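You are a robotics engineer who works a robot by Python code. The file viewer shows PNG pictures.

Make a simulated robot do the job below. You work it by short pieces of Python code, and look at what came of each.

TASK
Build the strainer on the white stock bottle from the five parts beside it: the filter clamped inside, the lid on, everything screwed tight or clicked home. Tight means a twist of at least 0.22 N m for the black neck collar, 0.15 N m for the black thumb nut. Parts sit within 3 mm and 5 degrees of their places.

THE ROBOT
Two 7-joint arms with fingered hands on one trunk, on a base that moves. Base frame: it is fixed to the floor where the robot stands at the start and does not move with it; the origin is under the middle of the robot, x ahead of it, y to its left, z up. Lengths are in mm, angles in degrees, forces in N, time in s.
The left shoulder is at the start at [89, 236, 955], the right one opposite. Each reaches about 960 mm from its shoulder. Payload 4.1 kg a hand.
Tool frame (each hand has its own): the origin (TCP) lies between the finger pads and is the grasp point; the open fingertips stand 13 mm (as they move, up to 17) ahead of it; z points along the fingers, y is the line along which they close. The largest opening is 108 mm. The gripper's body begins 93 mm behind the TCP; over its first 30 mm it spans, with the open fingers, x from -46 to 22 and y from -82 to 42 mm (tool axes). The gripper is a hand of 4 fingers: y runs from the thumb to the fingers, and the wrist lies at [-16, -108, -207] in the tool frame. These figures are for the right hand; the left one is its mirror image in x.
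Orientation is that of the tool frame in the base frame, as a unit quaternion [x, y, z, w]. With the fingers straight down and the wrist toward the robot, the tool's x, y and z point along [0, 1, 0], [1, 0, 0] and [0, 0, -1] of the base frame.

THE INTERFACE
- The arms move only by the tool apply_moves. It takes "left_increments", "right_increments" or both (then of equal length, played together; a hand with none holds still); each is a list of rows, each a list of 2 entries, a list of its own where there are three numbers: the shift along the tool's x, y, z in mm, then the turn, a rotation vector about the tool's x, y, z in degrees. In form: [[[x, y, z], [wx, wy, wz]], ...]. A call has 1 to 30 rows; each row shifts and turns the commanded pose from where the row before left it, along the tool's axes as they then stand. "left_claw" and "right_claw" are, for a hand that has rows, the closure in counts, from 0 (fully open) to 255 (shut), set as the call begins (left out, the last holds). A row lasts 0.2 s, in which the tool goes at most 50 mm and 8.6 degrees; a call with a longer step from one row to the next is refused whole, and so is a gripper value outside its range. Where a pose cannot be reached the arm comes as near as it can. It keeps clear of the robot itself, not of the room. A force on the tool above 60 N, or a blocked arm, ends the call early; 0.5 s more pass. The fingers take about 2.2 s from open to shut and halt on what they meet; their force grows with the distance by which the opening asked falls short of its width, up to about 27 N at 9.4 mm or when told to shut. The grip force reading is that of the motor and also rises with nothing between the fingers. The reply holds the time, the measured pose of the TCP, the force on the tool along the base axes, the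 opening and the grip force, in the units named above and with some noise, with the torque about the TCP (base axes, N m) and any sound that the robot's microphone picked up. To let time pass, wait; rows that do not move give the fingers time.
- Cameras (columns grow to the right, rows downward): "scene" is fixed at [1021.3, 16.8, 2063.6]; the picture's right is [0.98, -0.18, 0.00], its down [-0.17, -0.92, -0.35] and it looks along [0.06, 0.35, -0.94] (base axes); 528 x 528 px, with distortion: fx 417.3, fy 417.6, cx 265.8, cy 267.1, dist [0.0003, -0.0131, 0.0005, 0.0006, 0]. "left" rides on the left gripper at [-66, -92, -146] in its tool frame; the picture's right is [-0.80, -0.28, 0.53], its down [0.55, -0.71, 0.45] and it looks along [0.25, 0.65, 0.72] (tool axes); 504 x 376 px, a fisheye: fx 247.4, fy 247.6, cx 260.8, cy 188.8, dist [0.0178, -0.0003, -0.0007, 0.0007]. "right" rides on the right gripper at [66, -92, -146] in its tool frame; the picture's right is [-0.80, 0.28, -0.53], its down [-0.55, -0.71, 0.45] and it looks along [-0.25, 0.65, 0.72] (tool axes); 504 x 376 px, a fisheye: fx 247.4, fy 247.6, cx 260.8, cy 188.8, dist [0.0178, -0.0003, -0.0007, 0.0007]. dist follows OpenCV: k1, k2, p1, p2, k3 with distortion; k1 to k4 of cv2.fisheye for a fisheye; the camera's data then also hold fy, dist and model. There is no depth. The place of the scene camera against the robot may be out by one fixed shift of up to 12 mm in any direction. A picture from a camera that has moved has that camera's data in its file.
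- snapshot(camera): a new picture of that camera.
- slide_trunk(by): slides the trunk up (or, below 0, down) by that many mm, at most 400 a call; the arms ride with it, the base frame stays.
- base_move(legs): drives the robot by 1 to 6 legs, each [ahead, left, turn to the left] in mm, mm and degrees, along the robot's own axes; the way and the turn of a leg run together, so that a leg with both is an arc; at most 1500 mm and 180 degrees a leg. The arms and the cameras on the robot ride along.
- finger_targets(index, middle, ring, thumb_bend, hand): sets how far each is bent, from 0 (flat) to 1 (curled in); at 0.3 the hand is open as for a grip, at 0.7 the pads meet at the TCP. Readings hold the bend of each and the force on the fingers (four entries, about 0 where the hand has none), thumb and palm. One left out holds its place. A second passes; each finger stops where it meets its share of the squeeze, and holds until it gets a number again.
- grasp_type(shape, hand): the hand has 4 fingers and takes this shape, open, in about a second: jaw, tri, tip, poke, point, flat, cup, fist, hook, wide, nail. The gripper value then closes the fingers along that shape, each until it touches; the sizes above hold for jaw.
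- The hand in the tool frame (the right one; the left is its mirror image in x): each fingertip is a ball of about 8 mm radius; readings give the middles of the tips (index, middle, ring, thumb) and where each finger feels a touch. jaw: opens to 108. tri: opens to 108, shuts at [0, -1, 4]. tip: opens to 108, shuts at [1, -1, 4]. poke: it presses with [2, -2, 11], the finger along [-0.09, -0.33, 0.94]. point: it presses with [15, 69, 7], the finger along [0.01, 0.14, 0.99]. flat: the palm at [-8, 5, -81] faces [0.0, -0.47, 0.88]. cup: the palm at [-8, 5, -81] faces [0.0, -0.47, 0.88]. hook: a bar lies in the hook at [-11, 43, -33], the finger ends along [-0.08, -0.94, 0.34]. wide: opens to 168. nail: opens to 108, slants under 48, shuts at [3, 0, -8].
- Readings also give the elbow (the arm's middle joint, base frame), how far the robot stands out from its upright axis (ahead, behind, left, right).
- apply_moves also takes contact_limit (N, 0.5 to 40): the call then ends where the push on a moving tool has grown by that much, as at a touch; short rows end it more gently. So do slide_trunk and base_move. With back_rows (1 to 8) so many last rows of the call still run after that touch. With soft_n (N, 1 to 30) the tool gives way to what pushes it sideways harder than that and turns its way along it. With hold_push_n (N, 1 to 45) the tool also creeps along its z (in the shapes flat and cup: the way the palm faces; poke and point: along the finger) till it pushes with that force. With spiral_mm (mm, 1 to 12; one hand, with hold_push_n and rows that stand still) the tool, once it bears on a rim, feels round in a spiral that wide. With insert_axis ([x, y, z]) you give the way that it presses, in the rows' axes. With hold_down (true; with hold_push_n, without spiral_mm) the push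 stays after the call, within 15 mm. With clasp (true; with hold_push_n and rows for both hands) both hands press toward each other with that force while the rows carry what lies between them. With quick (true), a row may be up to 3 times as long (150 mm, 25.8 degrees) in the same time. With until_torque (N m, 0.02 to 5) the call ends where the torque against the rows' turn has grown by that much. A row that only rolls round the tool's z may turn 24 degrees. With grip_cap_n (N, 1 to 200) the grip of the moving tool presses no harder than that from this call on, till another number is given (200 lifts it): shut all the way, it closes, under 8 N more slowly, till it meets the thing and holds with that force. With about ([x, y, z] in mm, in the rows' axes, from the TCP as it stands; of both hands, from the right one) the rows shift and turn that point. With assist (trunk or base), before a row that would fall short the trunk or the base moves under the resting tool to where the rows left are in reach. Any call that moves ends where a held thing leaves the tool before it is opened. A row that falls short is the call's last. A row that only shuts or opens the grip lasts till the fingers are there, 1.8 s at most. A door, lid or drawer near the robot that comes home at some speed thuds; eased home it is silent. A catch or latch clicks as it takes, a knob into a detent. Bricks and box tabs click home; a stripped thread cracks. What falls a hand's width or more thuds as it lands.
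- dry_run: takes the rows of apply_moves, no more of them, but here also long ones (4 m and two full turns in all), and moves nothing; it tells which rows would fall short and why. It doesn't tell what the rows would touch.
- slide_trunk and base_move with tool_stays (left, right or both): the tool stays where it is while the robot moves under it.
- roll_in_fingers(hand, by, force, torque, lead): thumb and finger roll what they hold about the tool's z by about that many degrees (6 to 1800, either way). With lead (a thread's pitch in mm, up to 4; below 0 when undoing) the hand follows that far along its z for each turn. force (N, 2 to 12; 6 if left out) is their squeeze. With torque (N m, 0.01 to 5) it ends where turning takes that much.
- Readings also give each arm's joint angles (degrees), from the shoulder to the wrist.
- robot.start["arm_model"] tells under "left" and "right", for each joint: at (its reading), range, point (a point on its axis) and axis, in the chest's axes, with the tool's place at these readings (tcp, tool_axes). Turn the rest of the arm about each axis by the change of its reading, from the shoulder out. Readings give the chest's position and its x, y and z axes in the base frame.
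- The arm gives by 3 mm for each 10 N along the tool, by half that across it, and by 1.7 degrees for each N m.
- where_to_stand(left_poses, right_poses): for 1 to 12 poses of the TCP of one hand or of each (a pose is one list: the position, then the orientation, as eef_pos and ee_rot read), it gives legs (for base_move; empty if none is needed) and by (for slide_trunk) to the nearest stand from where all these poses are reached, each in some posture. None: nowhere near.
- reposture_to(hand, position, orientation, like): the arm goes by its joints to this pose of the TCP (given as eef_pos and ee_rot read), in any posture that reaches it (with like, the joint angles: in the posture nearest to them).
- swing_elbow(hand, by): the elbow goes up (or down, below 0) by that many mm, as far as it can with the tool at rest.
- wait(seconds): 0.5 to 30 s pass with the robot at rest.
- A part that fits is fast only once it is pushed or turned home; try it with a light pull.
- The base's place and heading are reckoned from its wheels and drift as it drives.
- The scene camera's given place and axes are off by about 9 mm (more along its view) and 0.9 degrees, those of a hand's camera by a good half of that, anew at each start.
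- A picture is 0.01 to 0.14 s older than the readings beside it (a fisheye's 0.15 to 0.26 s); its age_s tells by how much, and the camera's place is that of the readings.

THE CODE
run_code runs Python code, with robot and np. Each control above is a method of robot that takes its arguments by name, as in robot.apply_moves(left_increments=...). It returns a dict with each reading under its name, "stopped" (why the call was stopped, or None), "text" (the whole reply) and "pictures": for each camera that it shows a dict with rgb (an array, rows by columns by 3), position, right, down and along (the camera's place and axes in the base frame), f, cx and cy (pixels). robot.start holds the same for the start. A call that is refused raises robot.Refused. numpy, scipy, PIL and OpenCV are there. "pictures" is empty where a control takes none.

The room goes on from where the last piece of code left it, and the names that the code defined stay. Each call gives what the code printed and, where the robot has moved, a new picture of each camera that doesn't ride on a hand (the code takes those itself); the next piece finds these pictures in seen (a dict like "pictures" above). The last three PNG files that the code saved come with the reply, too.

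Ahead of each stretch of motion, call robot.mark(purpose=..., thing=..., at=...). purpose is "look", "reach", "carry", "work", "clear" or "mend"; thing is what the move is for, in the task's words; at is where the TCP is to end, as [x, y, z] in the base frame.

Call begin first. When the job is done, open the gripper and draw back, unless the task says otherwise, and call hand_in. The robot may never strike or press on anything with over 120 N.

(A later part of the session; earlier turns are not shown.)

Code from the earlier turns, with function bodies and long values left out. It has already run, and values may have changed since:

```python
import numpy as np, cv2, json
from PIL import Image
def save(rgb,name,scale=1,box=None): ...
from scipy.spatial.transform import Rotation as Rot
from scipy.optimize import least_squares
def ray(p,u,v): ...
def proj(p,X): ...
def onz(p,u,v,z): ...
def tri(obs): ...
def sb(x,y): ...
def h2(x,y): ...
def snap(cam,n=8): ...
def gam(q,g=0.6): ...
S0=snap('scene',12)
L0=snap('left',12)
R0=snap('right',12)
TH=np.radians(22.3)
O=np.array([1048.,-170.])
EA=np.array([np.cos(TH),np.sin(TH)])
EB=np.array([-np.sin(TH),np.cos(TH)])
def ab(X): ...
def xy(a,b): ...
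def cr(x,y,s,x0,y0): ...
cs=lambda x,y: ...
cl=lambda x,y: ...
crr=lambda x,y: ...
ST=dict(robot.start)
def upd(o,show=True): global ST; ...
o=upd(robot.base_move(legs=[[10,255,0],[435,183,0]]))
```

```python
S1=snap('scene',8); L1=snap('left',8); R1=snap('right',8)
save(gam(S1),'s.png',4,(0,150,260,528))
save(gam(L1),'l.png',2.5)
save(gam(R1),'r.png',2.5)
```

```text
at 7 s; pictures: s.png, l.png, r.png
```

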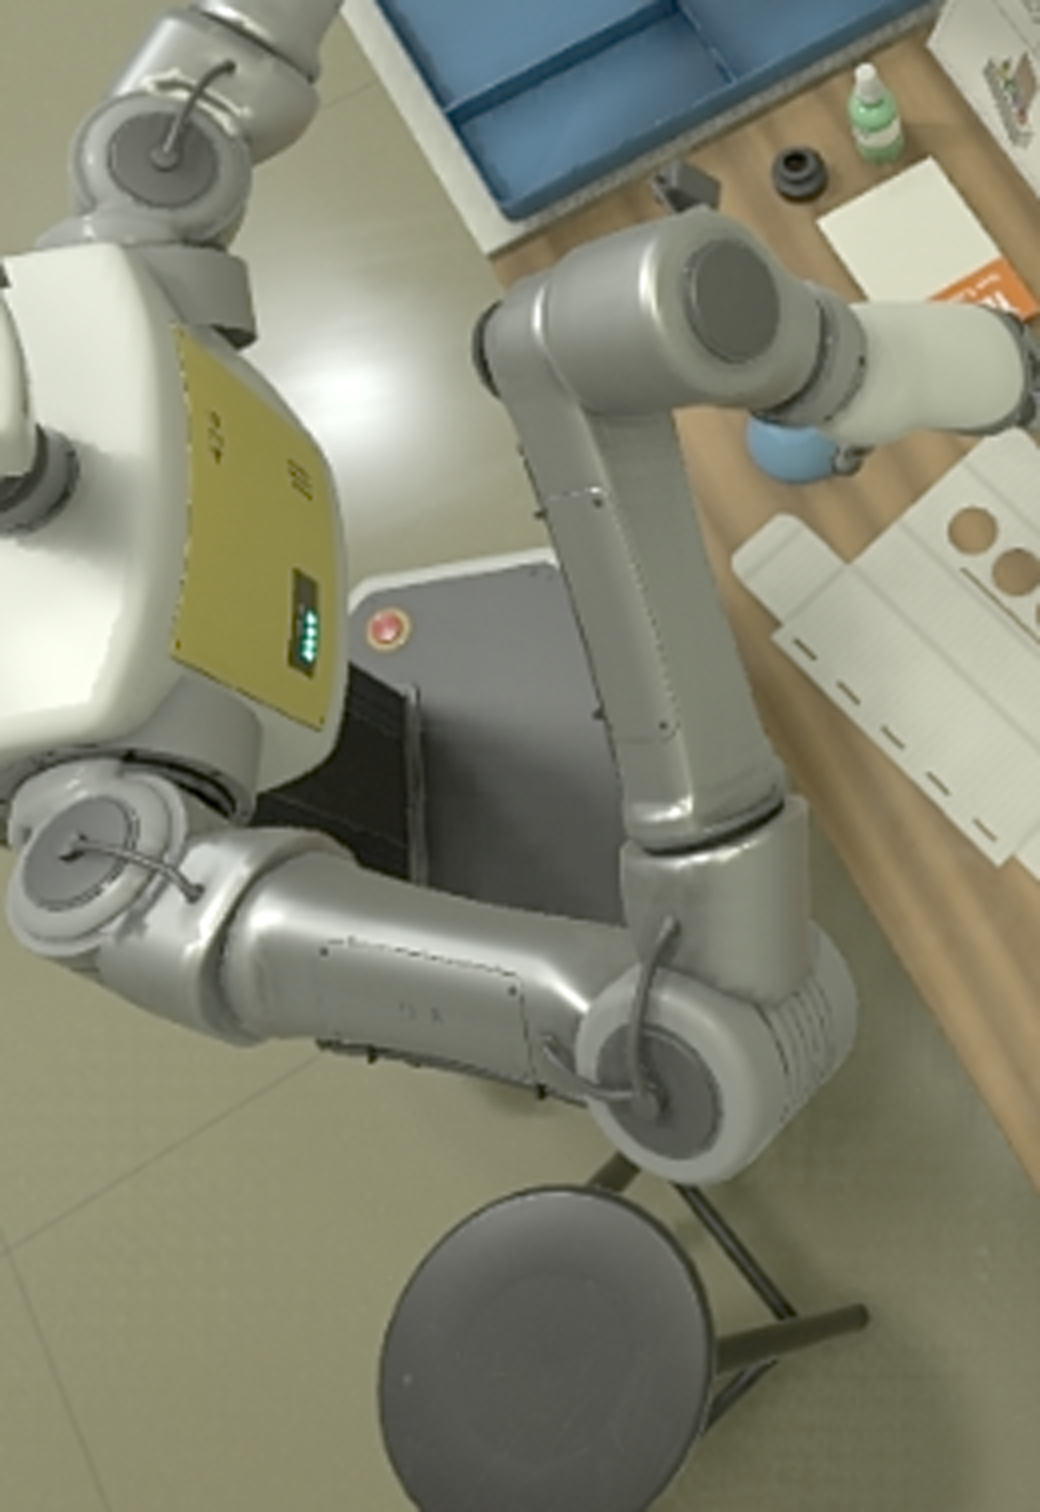

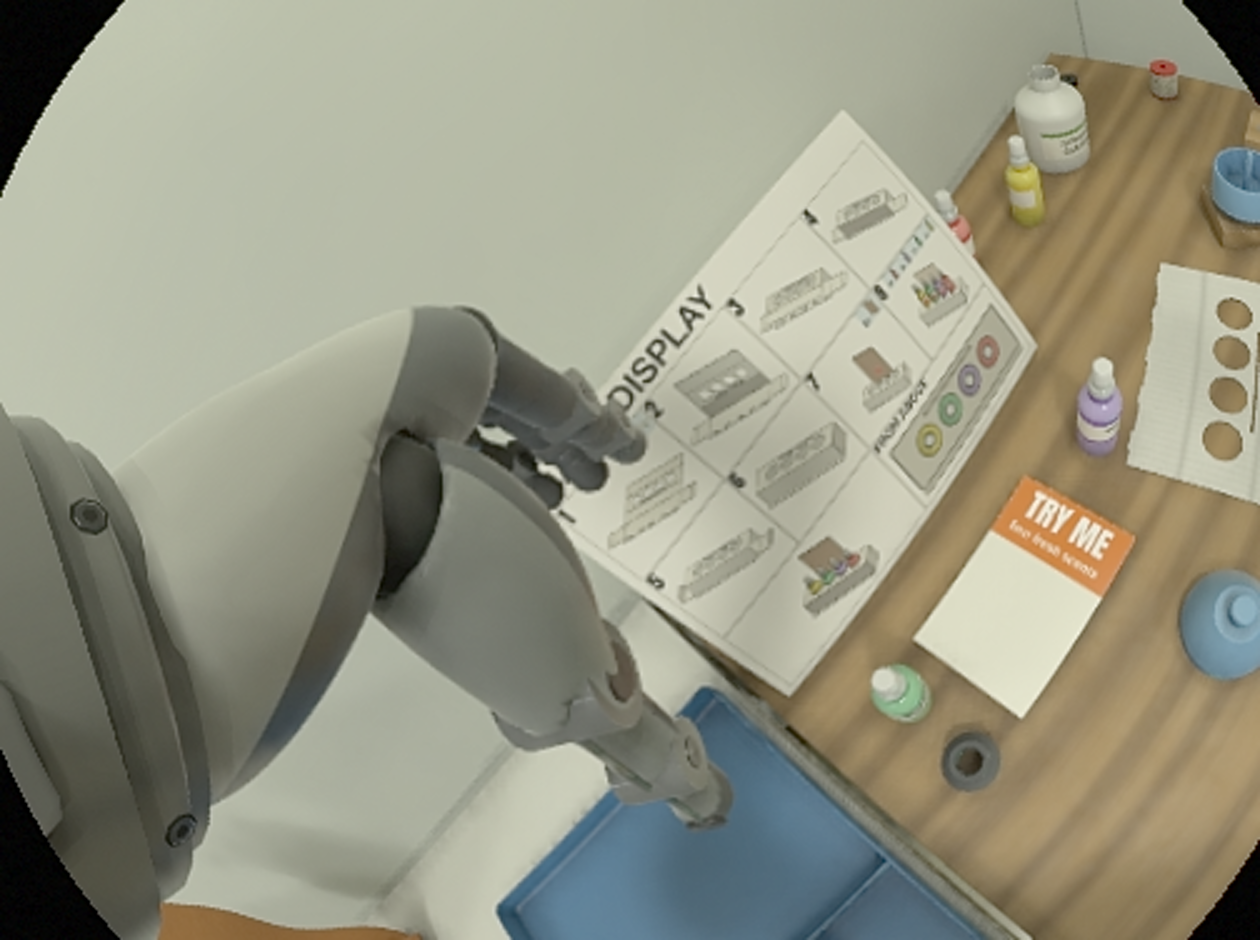

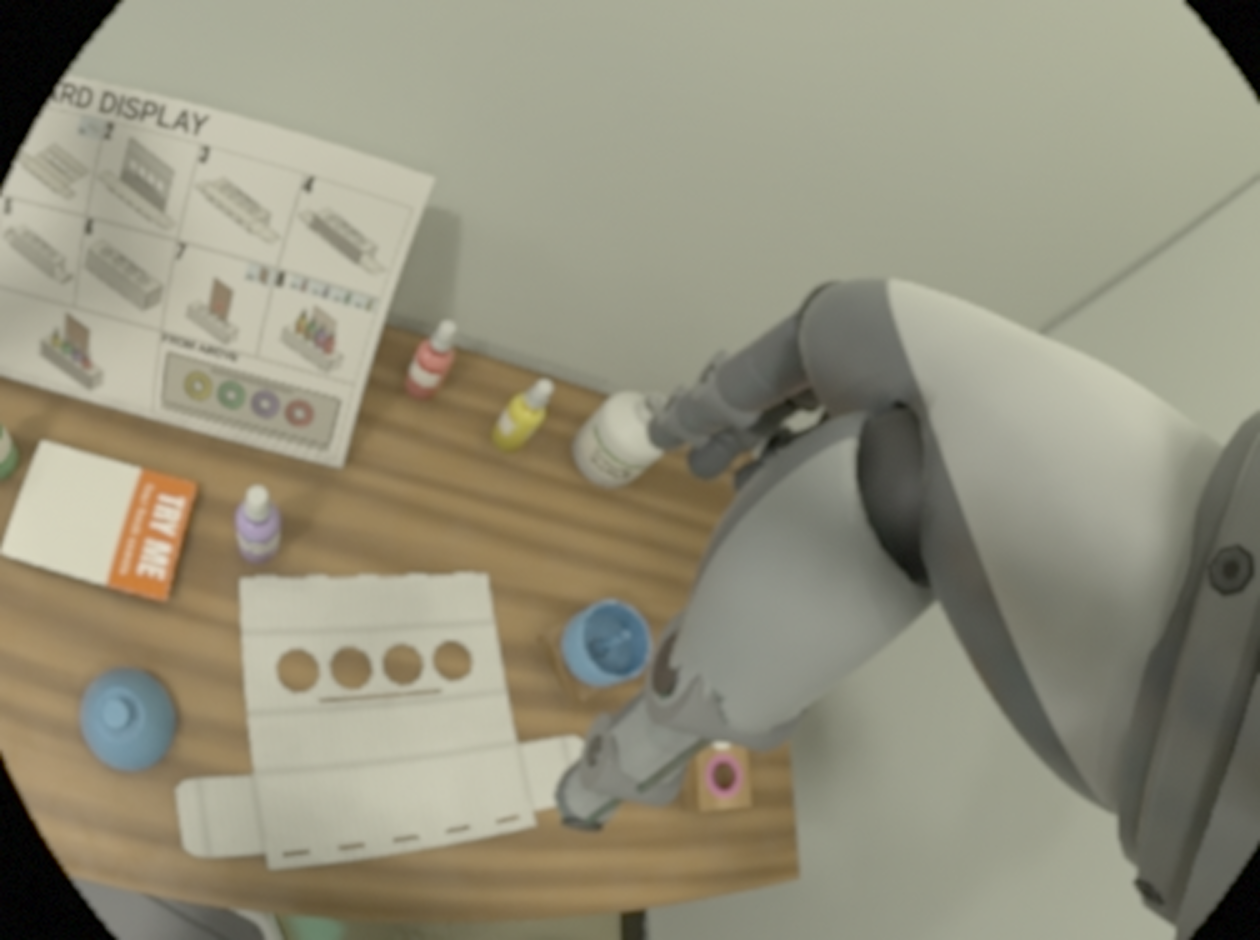

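```python
L1=snap('left',16)
save(gam(L1,0.5),'l.png',14,(345,258,415,325))
save(gam(L1),'l2.png',8,(395,15,504,110))
c1=lambda x,y:cr(x,y,4,0,150)
for nm,(pa,pb) in {'top':((172,322),(172,660)),'bottom':((322,500),(330,730))}.items():
    for z in (700,800,850,900,1000,1100,1150):
        print(nm,z,onz(S1,*c1(*pa),z),onz(S1,*c1(*pb),z))
print('column',[onz(S1,*c1(*q),290) for q in [(412,690),(418,870)]])
print('base corner',onz(S1,*c1(545,565),290), onz(S0,*cs(232,162),290))
```

```text
top 700 [346.1 806.3 700. ] [347.3 488.1 700. ]
top 800 [395.6 748.4 800. ] [396.7 453.6 800. ]
top 850 [420.3 719.5 850. ] [421.4 436.3 850. ]
top 900 [445.1 690.5 900. ] [446.1 419.  900. ]
top 1000 [ 494.6  632.6 1000. ] [ 495.6  384.4 1000. ]
top 1100 [ 544.1  574.7 1100. ] [ 545.   349.9 1100. ]
top 1150 [ 568.9  545.8 1150. ] [ 569.7  332.6 1150. ]
bottom 700 [475.3 609.  700. ] [476.2 404.3 700. ]
bottom 800 [515.4 565.6 800. ] [516.2 375.9 800. ]
bottom 850 [535.4 543.8 850. ] [536.2 361.7 850. ]
bottom 900 [555.4 522.1 900. ] [556.2 347.4 900. ]
bottom 1000 [ 595.4  478.7 1000. ] [ 596.2  319.  1000. ]
bottom 1100 [ 635.5  435.3 1100. ] [ 636.1  290.6 1100. ]
bottom 1150 [ 655.5  413.6 1150. ] [ 656.1  276.4 1150. ]
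column [array([401.2, 548.8, 290. ]), array([398.4, 355.4, 290. ])]
base corner [553.3 664.4 290. ] [127.7 246.  290. ]
at 7 s; pictures: l.png, l2.png
```

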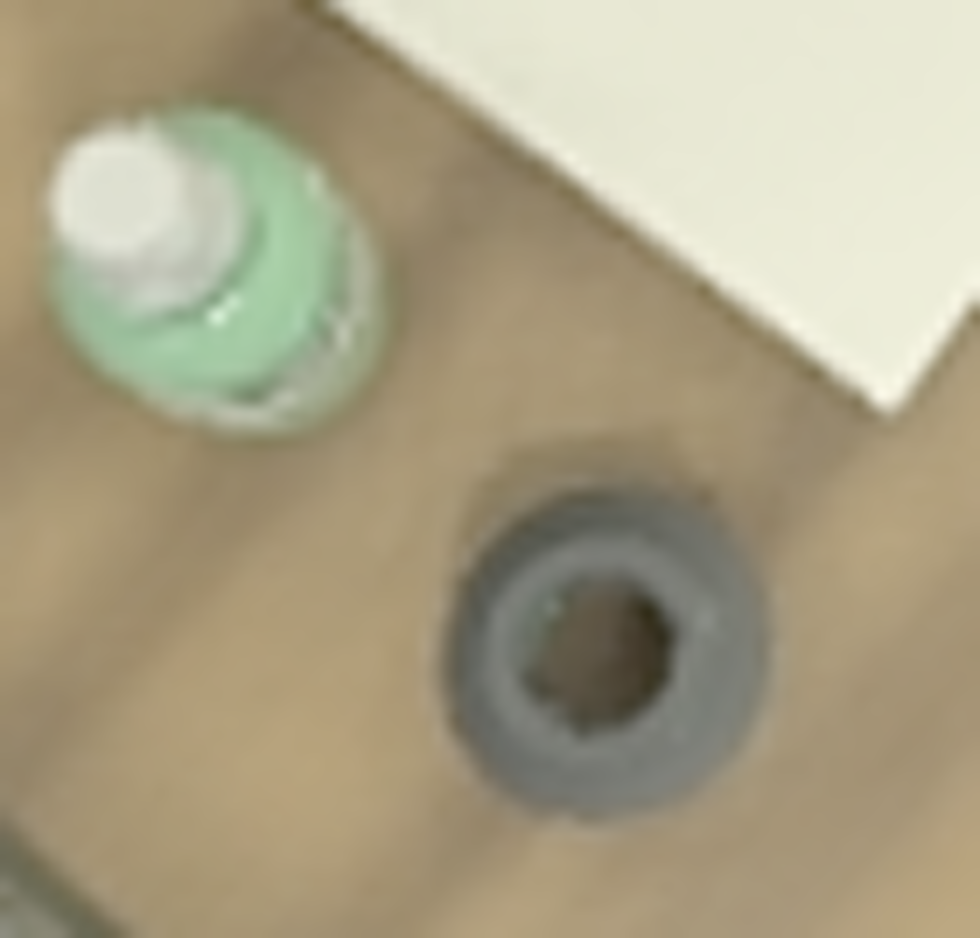

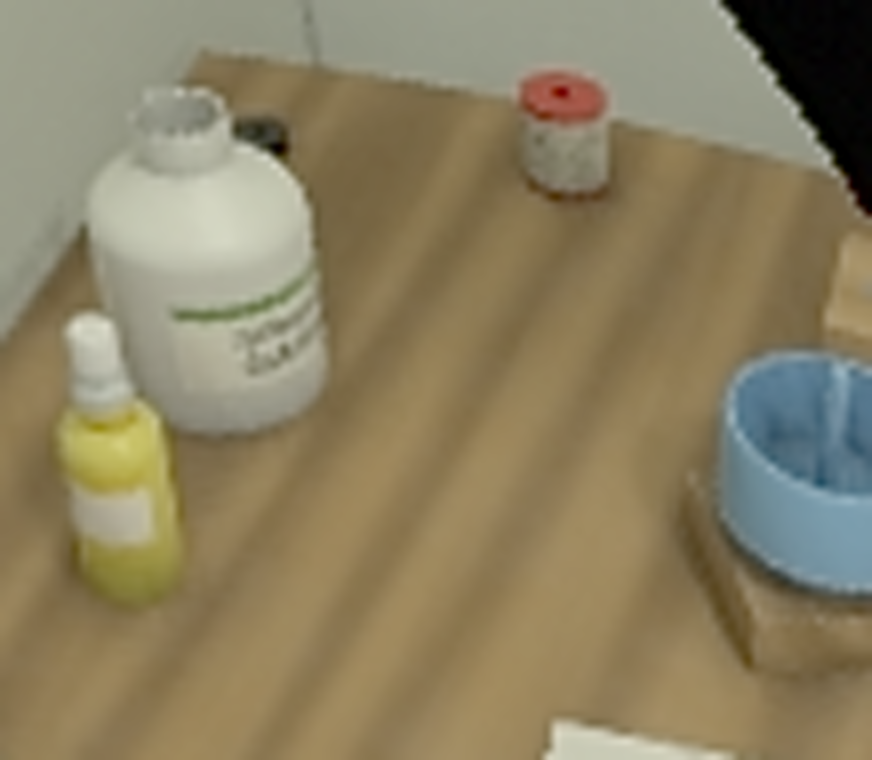

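```python
c25=lambda x,y:cr(x,y,2.5,0,0)
cz=lambda x,y:cr(x,y,14,345,258)
print('collar skirt',onz(L1,*cz(606,652),820),'hole',onz(L1,*cz(597,652),834))
print('skirt edges',[onz(L1,*cz(*q),820) for q in [(443,660),(770,640),(610,482),(590,822)]])
print('green top',onz(L1,*cz(118,195),914),'green base',onz(L1,*cz(265,300),807))
print('card',[onz(L1,*c25(*q),809) for q in [(1021,716),(914,638),(1026,477),(1135,538)]])
print('card R1',[onz(R1,*c25(*q),809) for q in [(1,552),(41,441),(197,482),(166,598)]])
for a,b in zip([(1021,716),(914,638),(1026,477),(1135,538),(1223,440),(1234,313),(1242,608),(1103,367),(1017,143),(842,111)],[(1,552),(41,441),(197,482),(166,598),(298,670),(452,660),(116,710),(257,497),(543,387),(435,178)]):
    print(tri([(L1,*c25(*a)),(R1,*c25(*b))]))
def pose(h,o=None):
    o=ST if o is None else o
    return np.array(o[h+'_eef_pos'],float),Rot.from_quat(o[h+'_ee_rot'])
def Rdown(yaw):
    y=np.array([np.cos(np.radians(yaw)),np.sin(np.radians(yaw)),0]); z=np.array([0,0,-1.]); return Rot.from_matrix(np.stack([np.cross(y,z),y,z],1))
def Rside(h,az,pitch):
    a,pp=np.radians(az),np.radians(pitch)
    z=np.array([np.cos(a)*np.cos(pp),np.sin(a)*np.cos(pp),-np.sin(pp)])
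    y=np.array([-np.sin(a),np.cos(a),0])*(1 if h=='left' else -1)
    return Rot.from_matrix(np.stack([np.cross(y,z),y,z],1))
AM=robot.start['arm_model']
def fk(h,q):
    m=AM[h]; R=np.eye(3); t=np.zeros(3); pts=[]
    for i in range(7):
        pp=np.array(m['point'][i]); pts.append(R@pp+t)
        Ri=Rot.from_rotvec(np.array(m['axis'][i])/np.linalg.norm(m['axis'][i])*np.radians(q[i]-m['at'][i])).as_matrix()
        t=R@(pp-Ri@pp)+t; R=R@Ri
    return R@np.array(m['tcp'])+t, R@np.array(m['tool_axes']).T, np.array(pts)
def ik(h,P,Rt,q0,chest=None,w=0.02):
    if chest is None: chest=(np.array(ST['chest position']),np.array(ST['chest axes']).T)
    c,Rc=chest; Pl=Rc.T@(np.array(P)-c); Rl=Rc.T@Rt.as_matrix(); rg=np.array(AM[h]['range']); q0=np.clip(q0,rg[:,0]+.01,rg[:,1]-.01)
    def f(q):
        p,R,_=fk(h,q); return np.r_[p-Pl,np.degrees(Rot.from_matrix(R@Rl.T).as_rotvec())*3,w*(q-q0)]
    s=least_squares(f,q0,bounds=(rg[:,0],rg[:,1])); pts=fk(h,s.x)[2]@Rc.T+c
    return s.x,float(np.linalg.norm(s.fun[:6])),pts
for h in ('left','right'):
    p_,R_,pts=fk(h,ST[h+'_joint angles']); Rc=np.array(ST['chest axes']).T
    print(h,Rc@p_+ST['chest position'],ST[h+'_eef_pos'],Rc@pts[3]+ST['chest position'],ST[h+'_elbow'])
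```

```text
collar skirt [925.5 774.1 820. ] hole [925.2 774.4 834. ]
skirt edges [array([936.1, 794.7, 820. ]), array([915.1, 753.4, 820. ]), array([946.6, 762.7, 820. ]), array([905.2, 786.6, 820. ])]
green top [997.6 795.4 914. ] green base [998.5 795.2 807. ]
card [array([936.6, 722.7, 809. ]), array([1041.8,  767.5,  809. ]), array([1108.2,  605.8,  809. ]), array([1003.3,  561.7,  809. ])]
card R1 [array([933.2, 737.7, 809. ]), array([1039.2,  783.7,  809. ]), array([1110.5,  620.5,  809. ]), array([1002.9,  575.2,  809. ])]
(array([933.7, 723.7, 833.5]), [0.8, 0.8])
(array([1034.2,  766.5,  835.2]), [0.1, 0.1])
(array([1101.4,  611.8,  830.8]), [2.1, 2.1])
(array([999.6, 569. , 829.6]), [0.6, 0.6])
(array([1017.9,  437.5,  815.4]), [0.2, 0.2])
(array([1103.8,  317.7,  813. ]), [0.4, 0.4])
(array([897.6, 544.1, 862.1]), [0.7, 0.7])
(array([1094.9,  531.1,  922.2]), [0.0, 0.0])
(array([1360.1,  382.5,  918.5]), [2.3, 2.3])
(array([1346.7,  567. , 1069.8]), [2.9, 2.9])
left [ 978.5  810.6 1191.5] [983.5, 813.0, 1188.9] [ 731.6  980.8 1123.6] [729.9, 984.4, 1122.9]
right [1013.7  332.3 1247.4] [1018.7, 333.9, 1245.5] [ 854.1   49.2 1243.8] [851.9, 50.9, 1243.1]
at 7 s; pictures: none, as the robot has not moved
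```

```python
from scipy.spatial.transform import Slerp
from scipy.interpolate import PchipInterpolator
def path(start,wps,n=None,vmax=40,wmax=7.5,ease=True):
    P=[start[0]]+[np.array(w[0],float) for w in wps]; Rs=[start[1]]+[w[1] for w in wps]
    seg=[max(np.linalg.norm(P[i+1]-P[i])/vmax,np.degrees((Rs[i].inv()*Rs[i+1]).magnitude())/wmax,1e-3) for i in range(len(wps))]
    s=np.r_[0,np.cumsum(seg)]
    if n is None: n=max(1,int(np.ceil(s[-1]*1.05+(1 if ease and s[-1]>1.5 else 0))))
    v=np.ones(n)
    if ease and n>=3: v[0]=v[-1]=0.5
    u=np.clip(np.cumsum(v)/v.sum()*s[-1],0,s[-1])
    f=PchipInterpolator(s,np.array(P)) if len(P)>2 else (lambda t:P[0]+(P[1]-P[0])*t/s[-1])
    sl=Slerp(s,Rot.concatenate(Rs))
    return [(np.array(f(t)),sl(t)) for t in u]
def torows(start,ps):
    p0,R0_=start; rows=[]
    for p1,R1_ in ps:
        rows.append([[float(x) for x in R0_.inv().apply(p1-p0)],[float(x) for x in np.degrees((R0_.inv()*R1_).as_rotvec())]]); p0,R0_=p1,R1_
    return rows
def plan(left=None,right=None,n=None,**kw):
    d={h:w for h,w in (('left',left),('right',right)) if w is not None}
    if n is None: n=max(len(path(pose(h),w,**kw)) for h,w in d.items())
    while True:
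        out={h+'_increments':torows(pose(h),path(pose(h),w,n=n,**kw)) for h,w in d.items()}
        if all(np.linalg.norm(r[0])<49.5 and np.linalg.norm(r[1])<8.5 for v in out.values() for r in v): return out
        n+=1
def brief(o,hs=('left','right')):
    print('t',o['t'],'stopped:',o['stopped'])
    for h in hs:
        p_,R_=pose(h,o); M=R_.as_matrix()
        print(h,p_,'yaw %.1f'%np.degrees(np.arctan2(M[1,1],M[0,1])),'z',np.round(M[:,2],3).tolist(),'F',o[h+'_contact_force'],'T',o[h+'_ft_torque'],'w',o[h+'_width'],'grip',o[h+'_finger_force'],'ff',o[h+'_finger forces'])
        print('   q',o[h+'_joint angles'],'elbow',o[h+'_elbow'],'tips',o[h+'_fingertips'])
    known=set(robot.start.keys())
    for ln in o['text'].split('\n'):
        if ln.split(':')[0] not in known: print('  >',ln)
def do(hs=None,**kw):
    o=upd(robot.apply_moves(**kw),False); brief(o,hs or [h for h in ('left','right') if h+'_increments' in kw]); return o
pl=plan(left=[([925,774,945],Rdown(65))])
print(len(pl['left_increments']))
print(robot.dry_run(**plan(left=[([925,774,945],Rdown(65)),([925,774,825],Rdown(65))])))
q=np.array(ST['left_joint angles'])
for P_,R_ in path(pose('left'),[([925,774,945],Rdown(65)),([925,774,825],Rdown(65))]):
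    q,e,pts=ik('left',P_,R_,q); print(q,round(e,1),pts[3])
```

```text
11
{'stopped': None, 'text': 'every row is in reach\nleft fingertips at the last pose, as now bent (base frame): [[958.0, 824.0, 822.0], [941.0, 833.0, 822.0], [925.0, 841.0, 826.0], [892.0, 720.0, 824.0]]', 'every row is in reach': '', 'left fingertips at the last pose, as now bent (base frame)': [[958.0, 824.0, 822.0], [941.0, 833.0, 822.0], [925.0, 841.0, 826.0], [892.0, 720.0, 824.0]], 'pictures': {}}
[  61.    72.5   -6.3  119.    79.8 -115.    50.6] 0.0 [ 727.9  983.4 1120.3]
[  59.1   74.4   -8.4  124.1   78.9 -115.    59.8] 0.0 [ 716.4  990.5 1119.7]
[  57.7   76.4  -11.4  128.8   78.1 -115.    69.3] 0.0 [ 705.6  996.6 1121.4]
[  57.    78.4  -15.5  133.    77.2 -115.    78.9] 0.0 [ 696.2 1001.4 1125.3]
[  57.3   80.2  -20.8  136.7   76.3 -115.    88.8] 0.0 [ 689.3 1004.6 1131. ]
[  58.6   81.7  -27.6  139.8   75.4 -115.    98.9] 0.0 [ 685.7 1005.8 1137.9]
[  61.1   82.6  -35.9  142.2   74.5 -115.   109.1] 0.0 [ 686.  1004.9 1144.7]
[  64.2   82.8  -45.   143.8   73.5 -115.   119.2] 0.0 [ 690.5 1002.1 1150.2]
[  67.3   82.   -54.   144.    72.9 -115.   128.8] 1.4 [ 699.5  997.2 1152.9]
[  69.2   80.6  -62.   144.    71.8 -115.   138.4] 0.0 [ 709.9  991.7 1150.9]
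[  65.9   79.   -64.7  143.9   67.1 -114.1  140.7] 0.0 [ 713.7  991.4 1132.9]
[  62.2   77.5  -67.8  143.4   61.  -112.4  141.8] 0.0 [ 715.7  991.3 1112.5]
[  58.5   75.5  -71.2  142.    54.7 -110.6  142.8] 0.0 [ 717.3  990.1 1090.3]
[  56.7   74.5  -72.8  141.1   51.6 -109.6  143.2] 0.0 [ 717.9  989.1 1078.9]
at 7 s; pictures: scene
```

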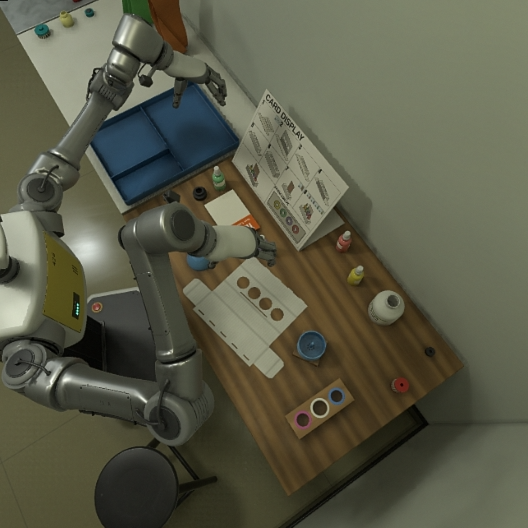

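```python
robot.mark(purpose='reach',thing='black neck collar',at=[925,774,825])
o=upd(robot.grasp_type(shape='tri',hand='left'),False); brief(o,['left'])
o=do(**plan(left=[([925,774,940],Rdown(65))]),left_claw=92)
L2=snap('left',8)
save(gam(L2),'l.png',2.5)
```

```text
t 8.3 stopped: None
left [ 982.2  813.4 1188.3] yaw 0.1 z [-0.003, -0.003, -1.0] F [0.0, 0.0, 0.7] T [-0.01, -0.03, 0.0] w 105.3 grip 0.0 ff [0.0, 0.0, 0.0, 0.1, 0.0, 0.0]
   q [62.2, 72.0, -5.2, 117.3, 81.1, -115.1, 46.9] elbow [729.9, 984.4, 1122.9] tips [[-9.5, 60.5, 3.9], [9.9, 61.5, 3.7], [27.0, -8.1, -54.1], [7.2, -61.4, 1.9]]
t 11.7 stopped: None
left [926.4 773.3 941.6] yaw 64.6 z [-0.002, -0.002, -1.0] F [0.0, -0.1, 0.6] T [-0.02, -0.01, -0.02] w 68.9 grip 0.1 ff [0.0, 0.1, 0.0, 0.1, 0.1, 0.1]
   q [68.4, 80.0, -61.9, 144.5, 71.5, -115.4, 139.9] elbow [711.9, 991.2, 1148.4] tips [[-8.9, 41.9, 3.3], [9.4, 41.9, 4.8], [26.7, -8.0, -59.7], [5.1, -43.3, 3.5]]
  > left joints allow a turn about the tool's z of: [0.0, -30.0]
at 12 s; pictures: scene, l.png
```

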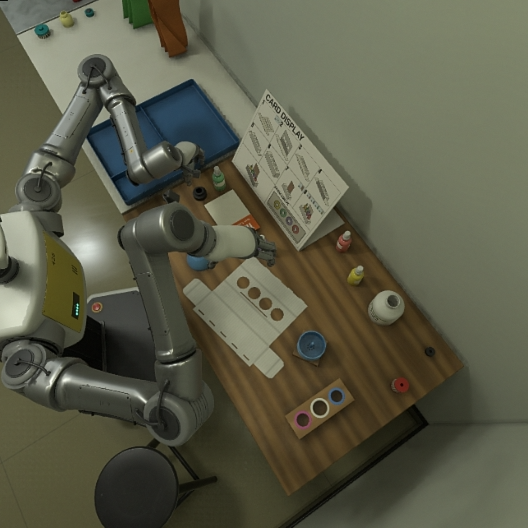

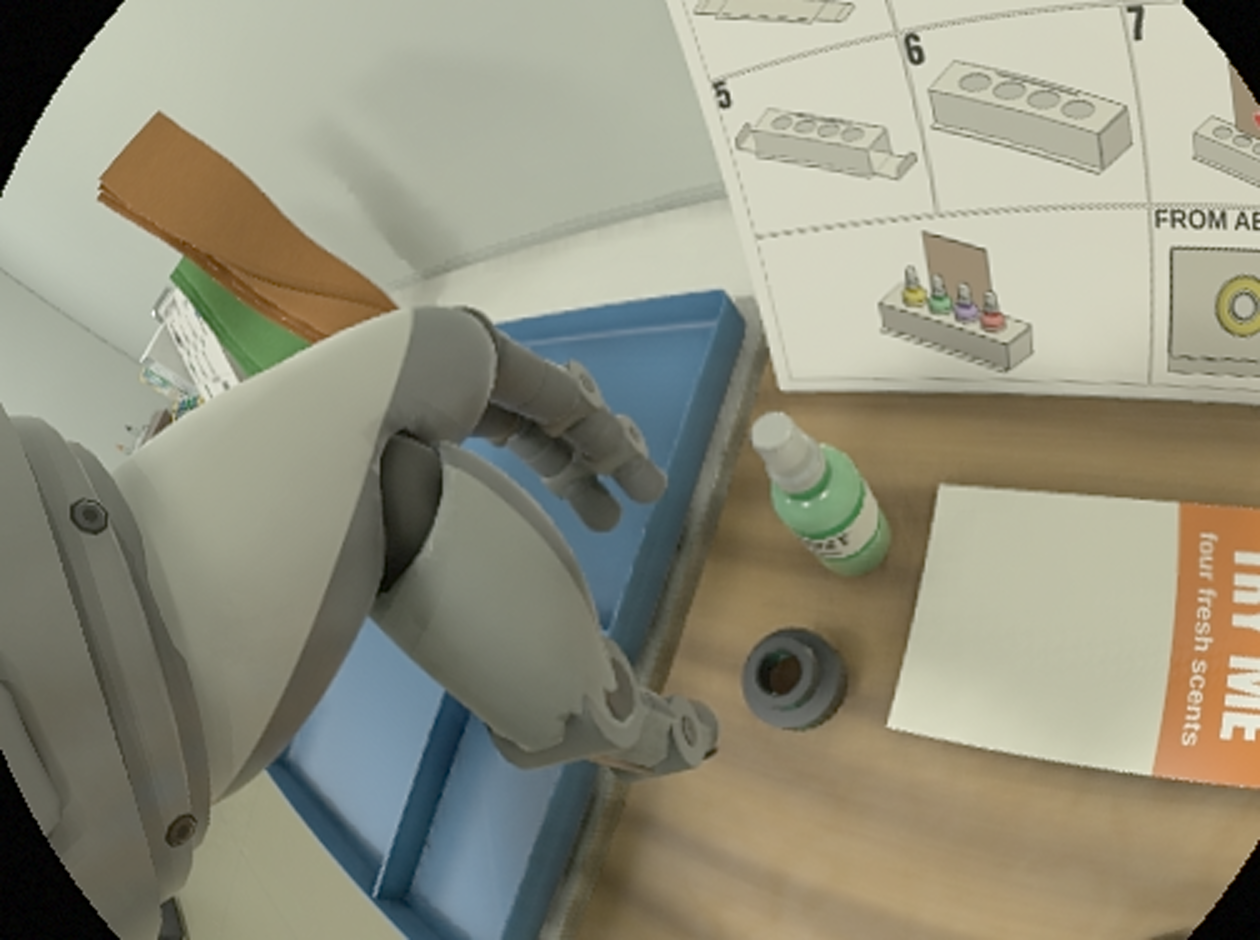

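```python
def hsnap(h,n=8):
    q=snap(h,n); q['pose']=pose(h); q['tips']=np.array(ST[h+'_fingertips']); q['hand']=h; return q
L2['pose']=pose('left'); L2['tips']=np.array(ST['left_fingertips']); L2['hand']='left'
def circ(c,r,n=72,R=None):
    t=np.linspace(0,2*np.pi,n+1); P=np.stack([r*np.cos(t),r*np.sin(t),0*t],1)
    return (P if R is None else R.apply(P))+np.array(c)
def sphere(q,c,r):
    d=np.array(c)-q['position']; d/=np.linalg.norm(d); R=Rot.align_vectors([d],[[0,0,1]])[0]; return circ(c,r,R=R)
def show(q,name,box,scale,curves=(),g=0.6,grid=False):
    x0,y0,x1,y1=box; im=cv2.resize(gam(q,g)[y0:y1,x0:x1],None,fx=scale,fy=scale,interpolation=cv2.INTER_CUBIC).copy()
    cols=[(255,0,0),(0,255,0),(0,80,255),(255,255,0),(255,0,255),(0,255,255)]
    for i,c in enumerate(curves):
        uv=(proj(q,c)-[x0,y0]+.5)*scale-.5
        for a in uv: cv2.circle(im,(int(round(a[0]*16)),int(round(a[1]*16))),20 if len(uv)>1 else 50,cols[i%6],-1,cv2.LINE_AA,4)
    Image.fromarray(im).save(name)
P_,R_=L2['pose']
print(R_.inv().apply(L2['position']-P_), [np.round(R_.inv().apply(L2[k]),4).tolist() for k in ('right','down','along')])
show(L2,'l.png',(220,170,370,320),8,[sphere(L2,P_+R_.apply(t),8) for t in L2['tips'][[0,1,3]]])
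show(L2,'l2.png',(285,240,350,300),16,g=0.5)
```

```text
[ -64.4  -91.3 -146.8] [[-0.7985, -0.283, 0.5313], [0.5484, -0.7059, 0.4482], [0.2483, 0.6493, 0.7189]]
at 12 s; pictures: l.png, l2.png
```

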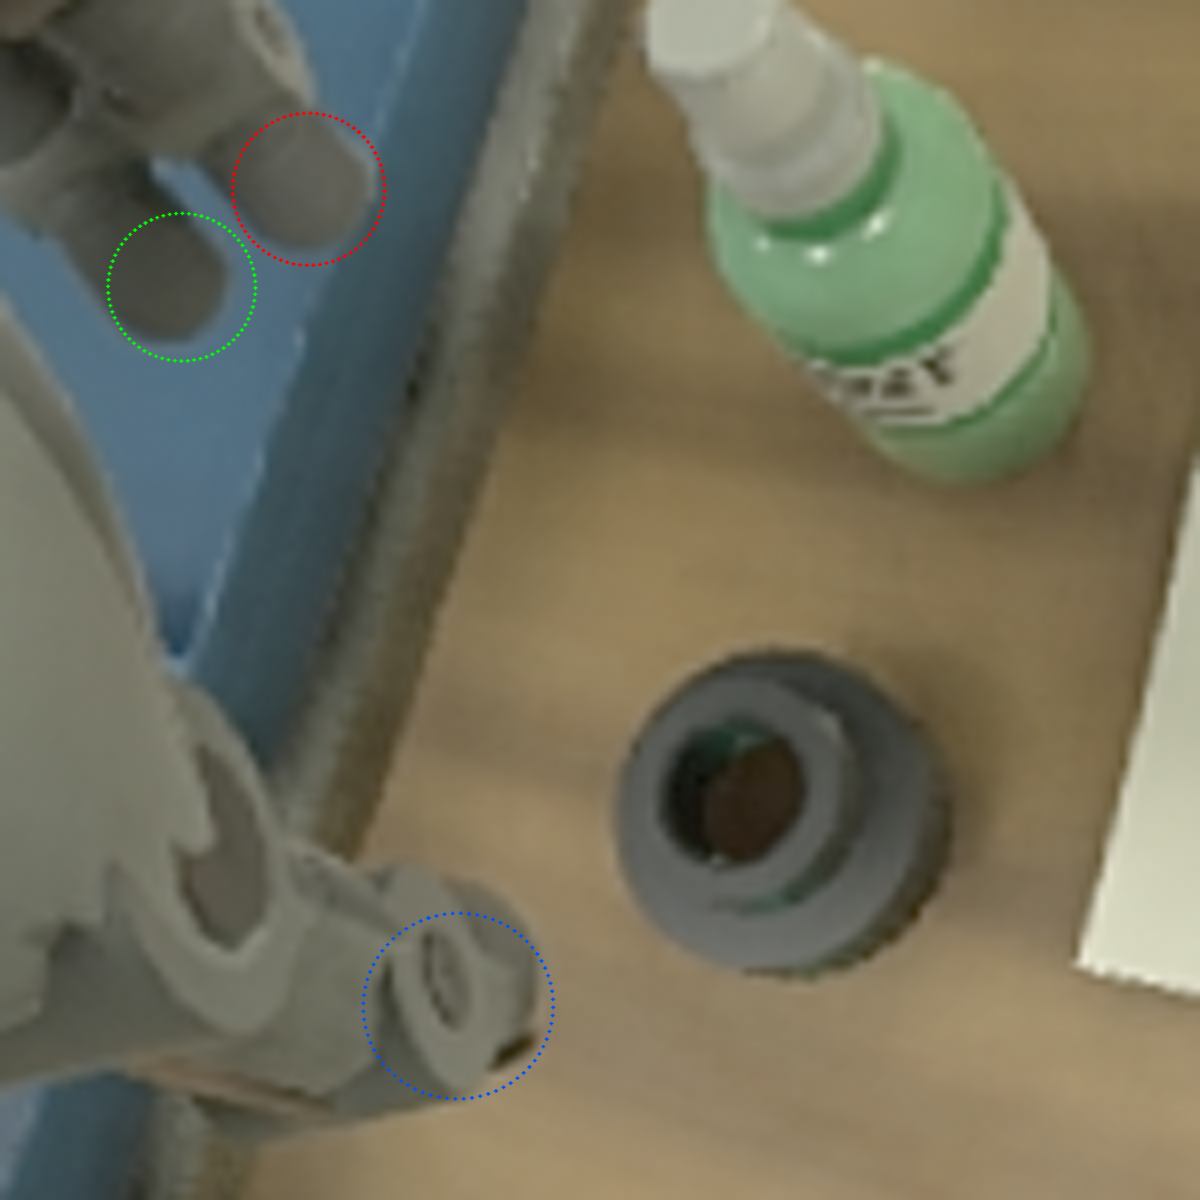

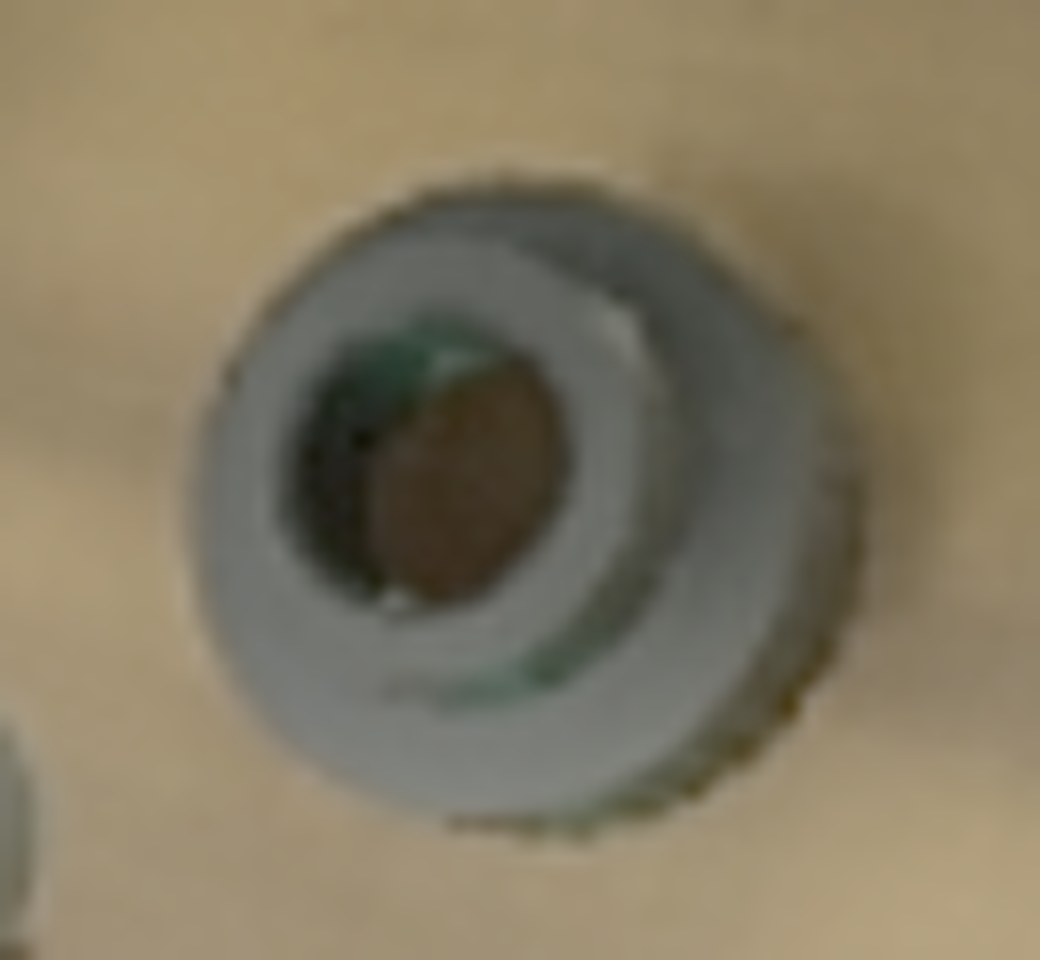

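```python
np.set_printoptions(precision=2,suppress=True)
c16=lambda x,y:cr(x,y,16,285,240); c8=lambda x,y:cr(x,y,8,220,170)
print('hole',tri([(L1,*cz(597,652)),(L2,*c16(427,463))]))
print('hole+scene',tri([(S0,*cr(240,304,10,175,160)),(L2,*c16(427,463))]))
for a,b in [((1021,716),(888,727)),((914,638),(939,485)),((790,696),(782,390))]:
    print(tri([(L1,*c25(*a)),(L2,*c25(*b))]))
print('green top',tri([(L1,*cz(118,195)),(L2,*c25(774,432))]))
def fitc(q,uv,z):
    P=np.array([onz(q,u,v,z) for u,v in uv])[:,:2]; A=np.c_[2*P,np.ones(len(P))]; s=np.linalg.lstsq(A,(P**2).sum(1),rcond=None)[0]
    r=np.sqrt(s[2]+s[0]**2+s[1]**2); return s[:2],round(2*r,1),round(float(np.std(np.linalg.norm(P-s[:2],axis=1))),2)
hole=[(280,480),(300,390),(370,330),(450,315),(530,350),(572,440),(550,535),(480,600),(400,615),(320,570)]
sock=[(460,232),(560,275),(625,360),(640,460),(600,575),(520,650),(420,680)]
skt=[(192,500),(225,385),(310,265),(420,198),(540,185),(680,235),(780,340),(815,480),(790,610),(700,735),(570,805),(440,820),(320,770),(225,650)]
bot=[(850,430),(868,520),(845,640),(790,725),(700,795),(590,835)]
for nm,pp,zs in (('hole',hole,(830,835,840)),('sock',sock,(830,835,840)),('skirt',skt,(818,822,826)),('bot',bot,(804,808,812))):
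    for z in zs: print(nm,z,fitc(L2,[c16(*a) for a in pp],z))
```

```text
hole (array([923.97, 773.87, 835.68]), [1.2, 1.2])
hole+scene (array([932.51, 745.35, 898.74]), [4.0, 4.0])
(array([933.67, 722.64, 824.89]), [1.8, 1.8])
(array([1036.97,  767.27,  820.65]), [1.4, 1.4])
(array([1051.73,  888.07,  808.2 ]), [1.0, 1.0])
green top (array([996.51, 795.51, 913.34]), [1.2, 1.2])
hole 830 (array([922.22, 776.04]), np.float64(21.8), 0.19)
hole 835 (array([922.67, 773.86]), np.float64(21.4), 0.19)
hole 840 (array([923.13, 771.68]), np.float64(21.0), 0.19)
sock 830 (array([922.52, 776.48]), np.float64(32.1), 0.12)
sock 835 (array([922.97, 774.29]), np.float64(31.5), 0.12)
sock 840 (array([923.42, 772.1 ]), np.float64(30.9), 0.12)
skirt 818 (array([922.39, 775.08]), np.float64(47.6), 0.32)
skirt 822 (array([922.74, 773.43]), np.float64(46.9), 0.32)
skirt 826 (array([923.08, 771.77]), np.float64(46.2), 0.31)
bot 804 (array([922.66, 773.09]), np.float64(44.6), 0.17)
bot 808 (array([922.99, 771.55]), np.float64(44.0), 0.17)
bot 812 (array([923.31, 770.01]), np.float64(43.4), 0.16)
at 12 s; pictures: none, as the robot has not moved
```

```python
o=do(**plan(left=[([923.3,773.8,835],Rdown(65))],vmax=35))
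o=do(**plan(left=[([923.3,773.8,820.5],Rdown(65))],vmax=5),contact_limit=4)
L3=hsnap('left',8)
show(L3,'l.png',(200,150,350,320),7,[circ([923.3,773.8,835.5],10.7),circ([923.3,773.8,821],23.5),circ([923.3,773.8,805],23.5)])
```

```text
t 13.8 stopped: None
left [921.8 774.8 834.7] yaw 65.2 z [0.002, 0.002, -1.0] F [0.4, 0.0, 0.5] T [0.01, -0.01, 0.0] w 68.9 grip 0.1 ff [0.1, 0.0, 0.0, 0.0, 0.0, 0.0]
   q [57.3, 75.2, -71.1, 143.0, 53.6, -111.3, 143.9] elbow [716.4, 990.9, 1081.3] tips [[-8.9, 41.9, 3.3], [9.4, 41.9, 4.8], [26.7, -8.0, -59.7], [5.1, -43.3, 3.5]]
  > left joints allow a turn about the tool's z of: [310.0, -20.0]
t 15.3 stopped: None
left [922.3 772.5 820.9] yaw 65.2 z [0.002, 0.002, -1.0] F [-0.9, 0.6, -0.3] T [0.02, 0.0, -0.01] w 68.9 grip 0.0 ff [0.0, 0.1, 0.0, 0.0, 0.1, 0.0]
   q [56.0, 74.0, -72.2, 142.0, 51.3, -110.8, 144.2] elbow [714.6, 989.2, 1071.3] tips [[-8.9, 41.9, 3.3], [9.4, 41.9, 4.8], [26.7, -8.0, -59.7], [5.1, -43.3, 3.5]]
  > left joints allow a turn about the tool's z of: [310.0, -20.0]
at 15 s; pictures: scene, l.png
```

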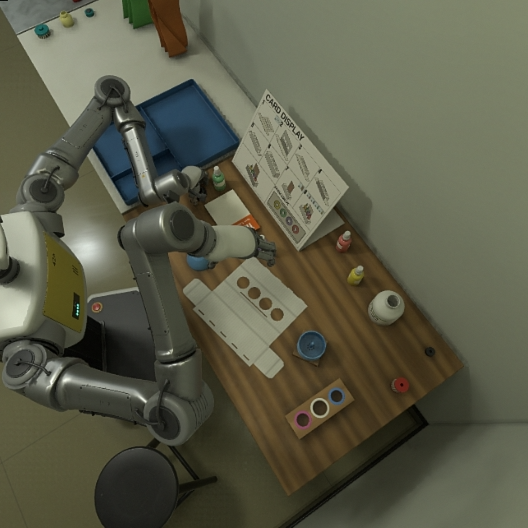

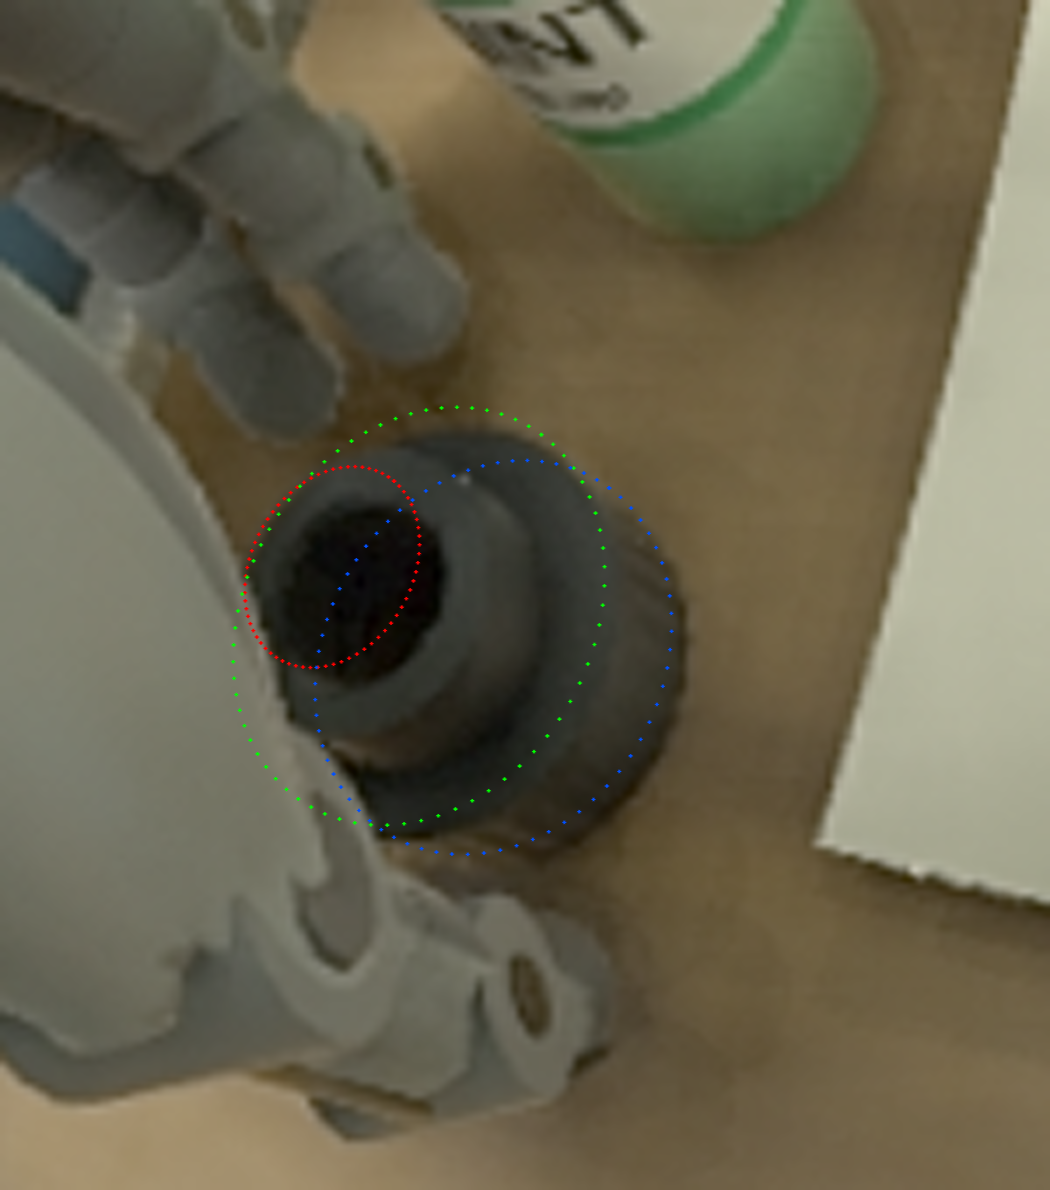

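```python
c7=lambda x,y:cr(x,y,7,200,150)
print('hole',tri([(L2,*c16(427,463)),(L3,*c7(362,596))]), tri([(L1,*cz(597,652)),(L2,*c16(427,463)),(L3,*c7(362,596))]))
print('card',tri([(L2,*c8(1075,965)),(L3,*c7(817,845))]))
show(L3,'l.png',(228,203,305,280),14,g=0.45)
P_,R_=L3['pose']; print(R_.inv().apply(L3['position']-P_))
```

```text
hole (array([921.31, 779.53, 821.42]), [0.2, 0.2]) (array([923.35, 774.7 , 829.37]), [2.2, 1.7, 1.8])
card (array([930.61, 727.56, 804.05]), [0.1, 0.1])
[ -67.12  -92.11 -146.12]
at 15 s; pictures: l.png
```

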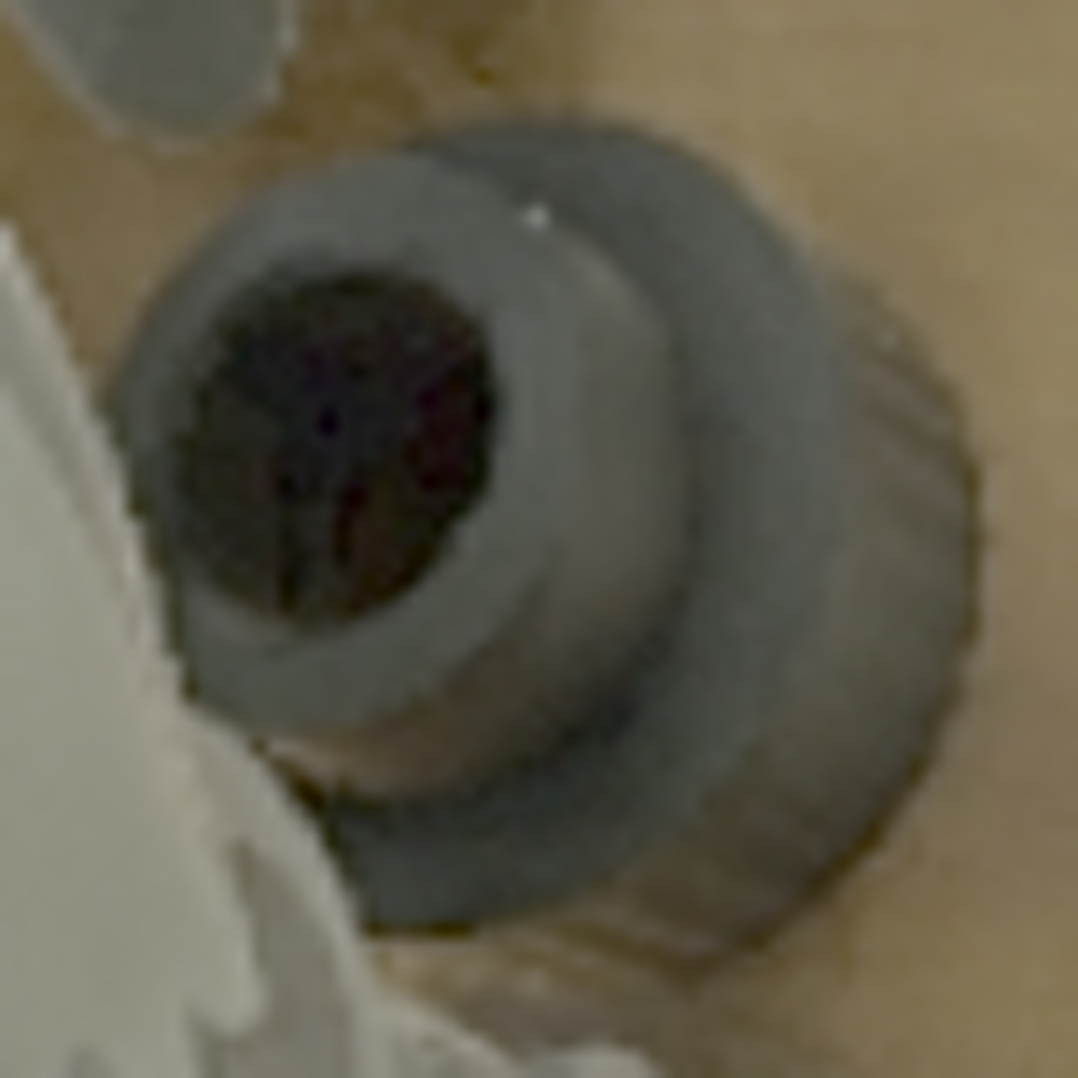

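```python
ps=[robot.snapshot(camera='left')['pictures']['left'] for i in range(10)]
print(np.array([a['position'] for a in ps])); print(np.std([a['along'] for a in ps],0)*57.3)
print(robot.snapshot(camera='left')['text'])
def ortho(q,o,e1,e2,w,h,res):
    gx,gy=np.meshgrid(np.arange(w)*res,np.arange(h)*res)
    X=o+gx.reshape(-1,1)*e1+gy.reshape(-1,1)*e2
    uv=proj(q,X).astype(np.float32).reshape(h,w,2)
    back=((X-q['position'])@q['along']<0).reshape(h,w); uv[back]=-10
    f=q['f32'].astype(np.float32)
    return cv2.remap(f,uv[...,0],uv[...,1],cv2.INTER_CUBIC,borderValue=0)
def g8(f,g=0.6): return np.clip(255*(np.clip(f,0,255)/255)**g*1.1,0,255).astype(np.uint8)
sTR=tri([(L1,*c25(842,111)),(R1,*c25(435,178)),(S0,348.5,187)])[0]
sBR=tri([(L1,*c25(1037,348)),(R1,*c25(344,467)),(S0,299.5,249.5)])[0]
sBL=tri([(L1,*c25(790,696)),(L2,*c25(782,390)),(S0,232,160.5)])[0]
print(sTR,sBR,sBL)
e1=(sBR-sBL)/np.linalg.norm(sBR-sBL); e2=sBR-sTR; e2-=e1*(e2@e1); H=np.linalg.norm(e2); e2/=H
PL_sign=(sBL-e2*(H+10)-e1*10,e1,e2,440,320,1.0)
views=dict(S0=S0,L0=L0,R0=R0,L1=L1,R1=R1,L2=L2,L3=L3)
ims=[g8(ortho(q,*PL_sign)) for q in views.values()]; ims.append(ims[0]*0); ims.append(ims[0]*0)
Image.fromarray(np.vstack([np.hstack(ims[i*3:i*3+3]) for i in range(3)])).save('a.png')
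PL_tab=(np.r_[xy(620,1020),805],np.r_[-EB,0],np.r_[-EA,0],680,420,1.5)
ims=[g8(ortho(q,*PL_tab)) for q in views.values()]; ims.append(ims[0]*0)
Image.fromarray(np.vstack([np.hstack(ims[i*2:i*2+2]) for i in range(4)])).save('b.png')
```

```text
[[944.2 660.5 966.9]
 [944.2 660.5 966.9]
 [944.2 660.5 966.9]
 [944.2 660.5 966.9]
 [944.2 660.5 966.9]
 [944.2 660.5 966.9]
 [944.2 660.5 966.9]
 [944.2 660.5 966.9]
 [944.2 660.5 966.9]
 [944.2 660.5 966.9]]
[0. 0. 0.]
taken
[1350.96  568.53 1069.04] [1217.11  511.6   812.25] [1056.4   893.68  804.44]
at 15 s; pictures: a.png, b.png
```

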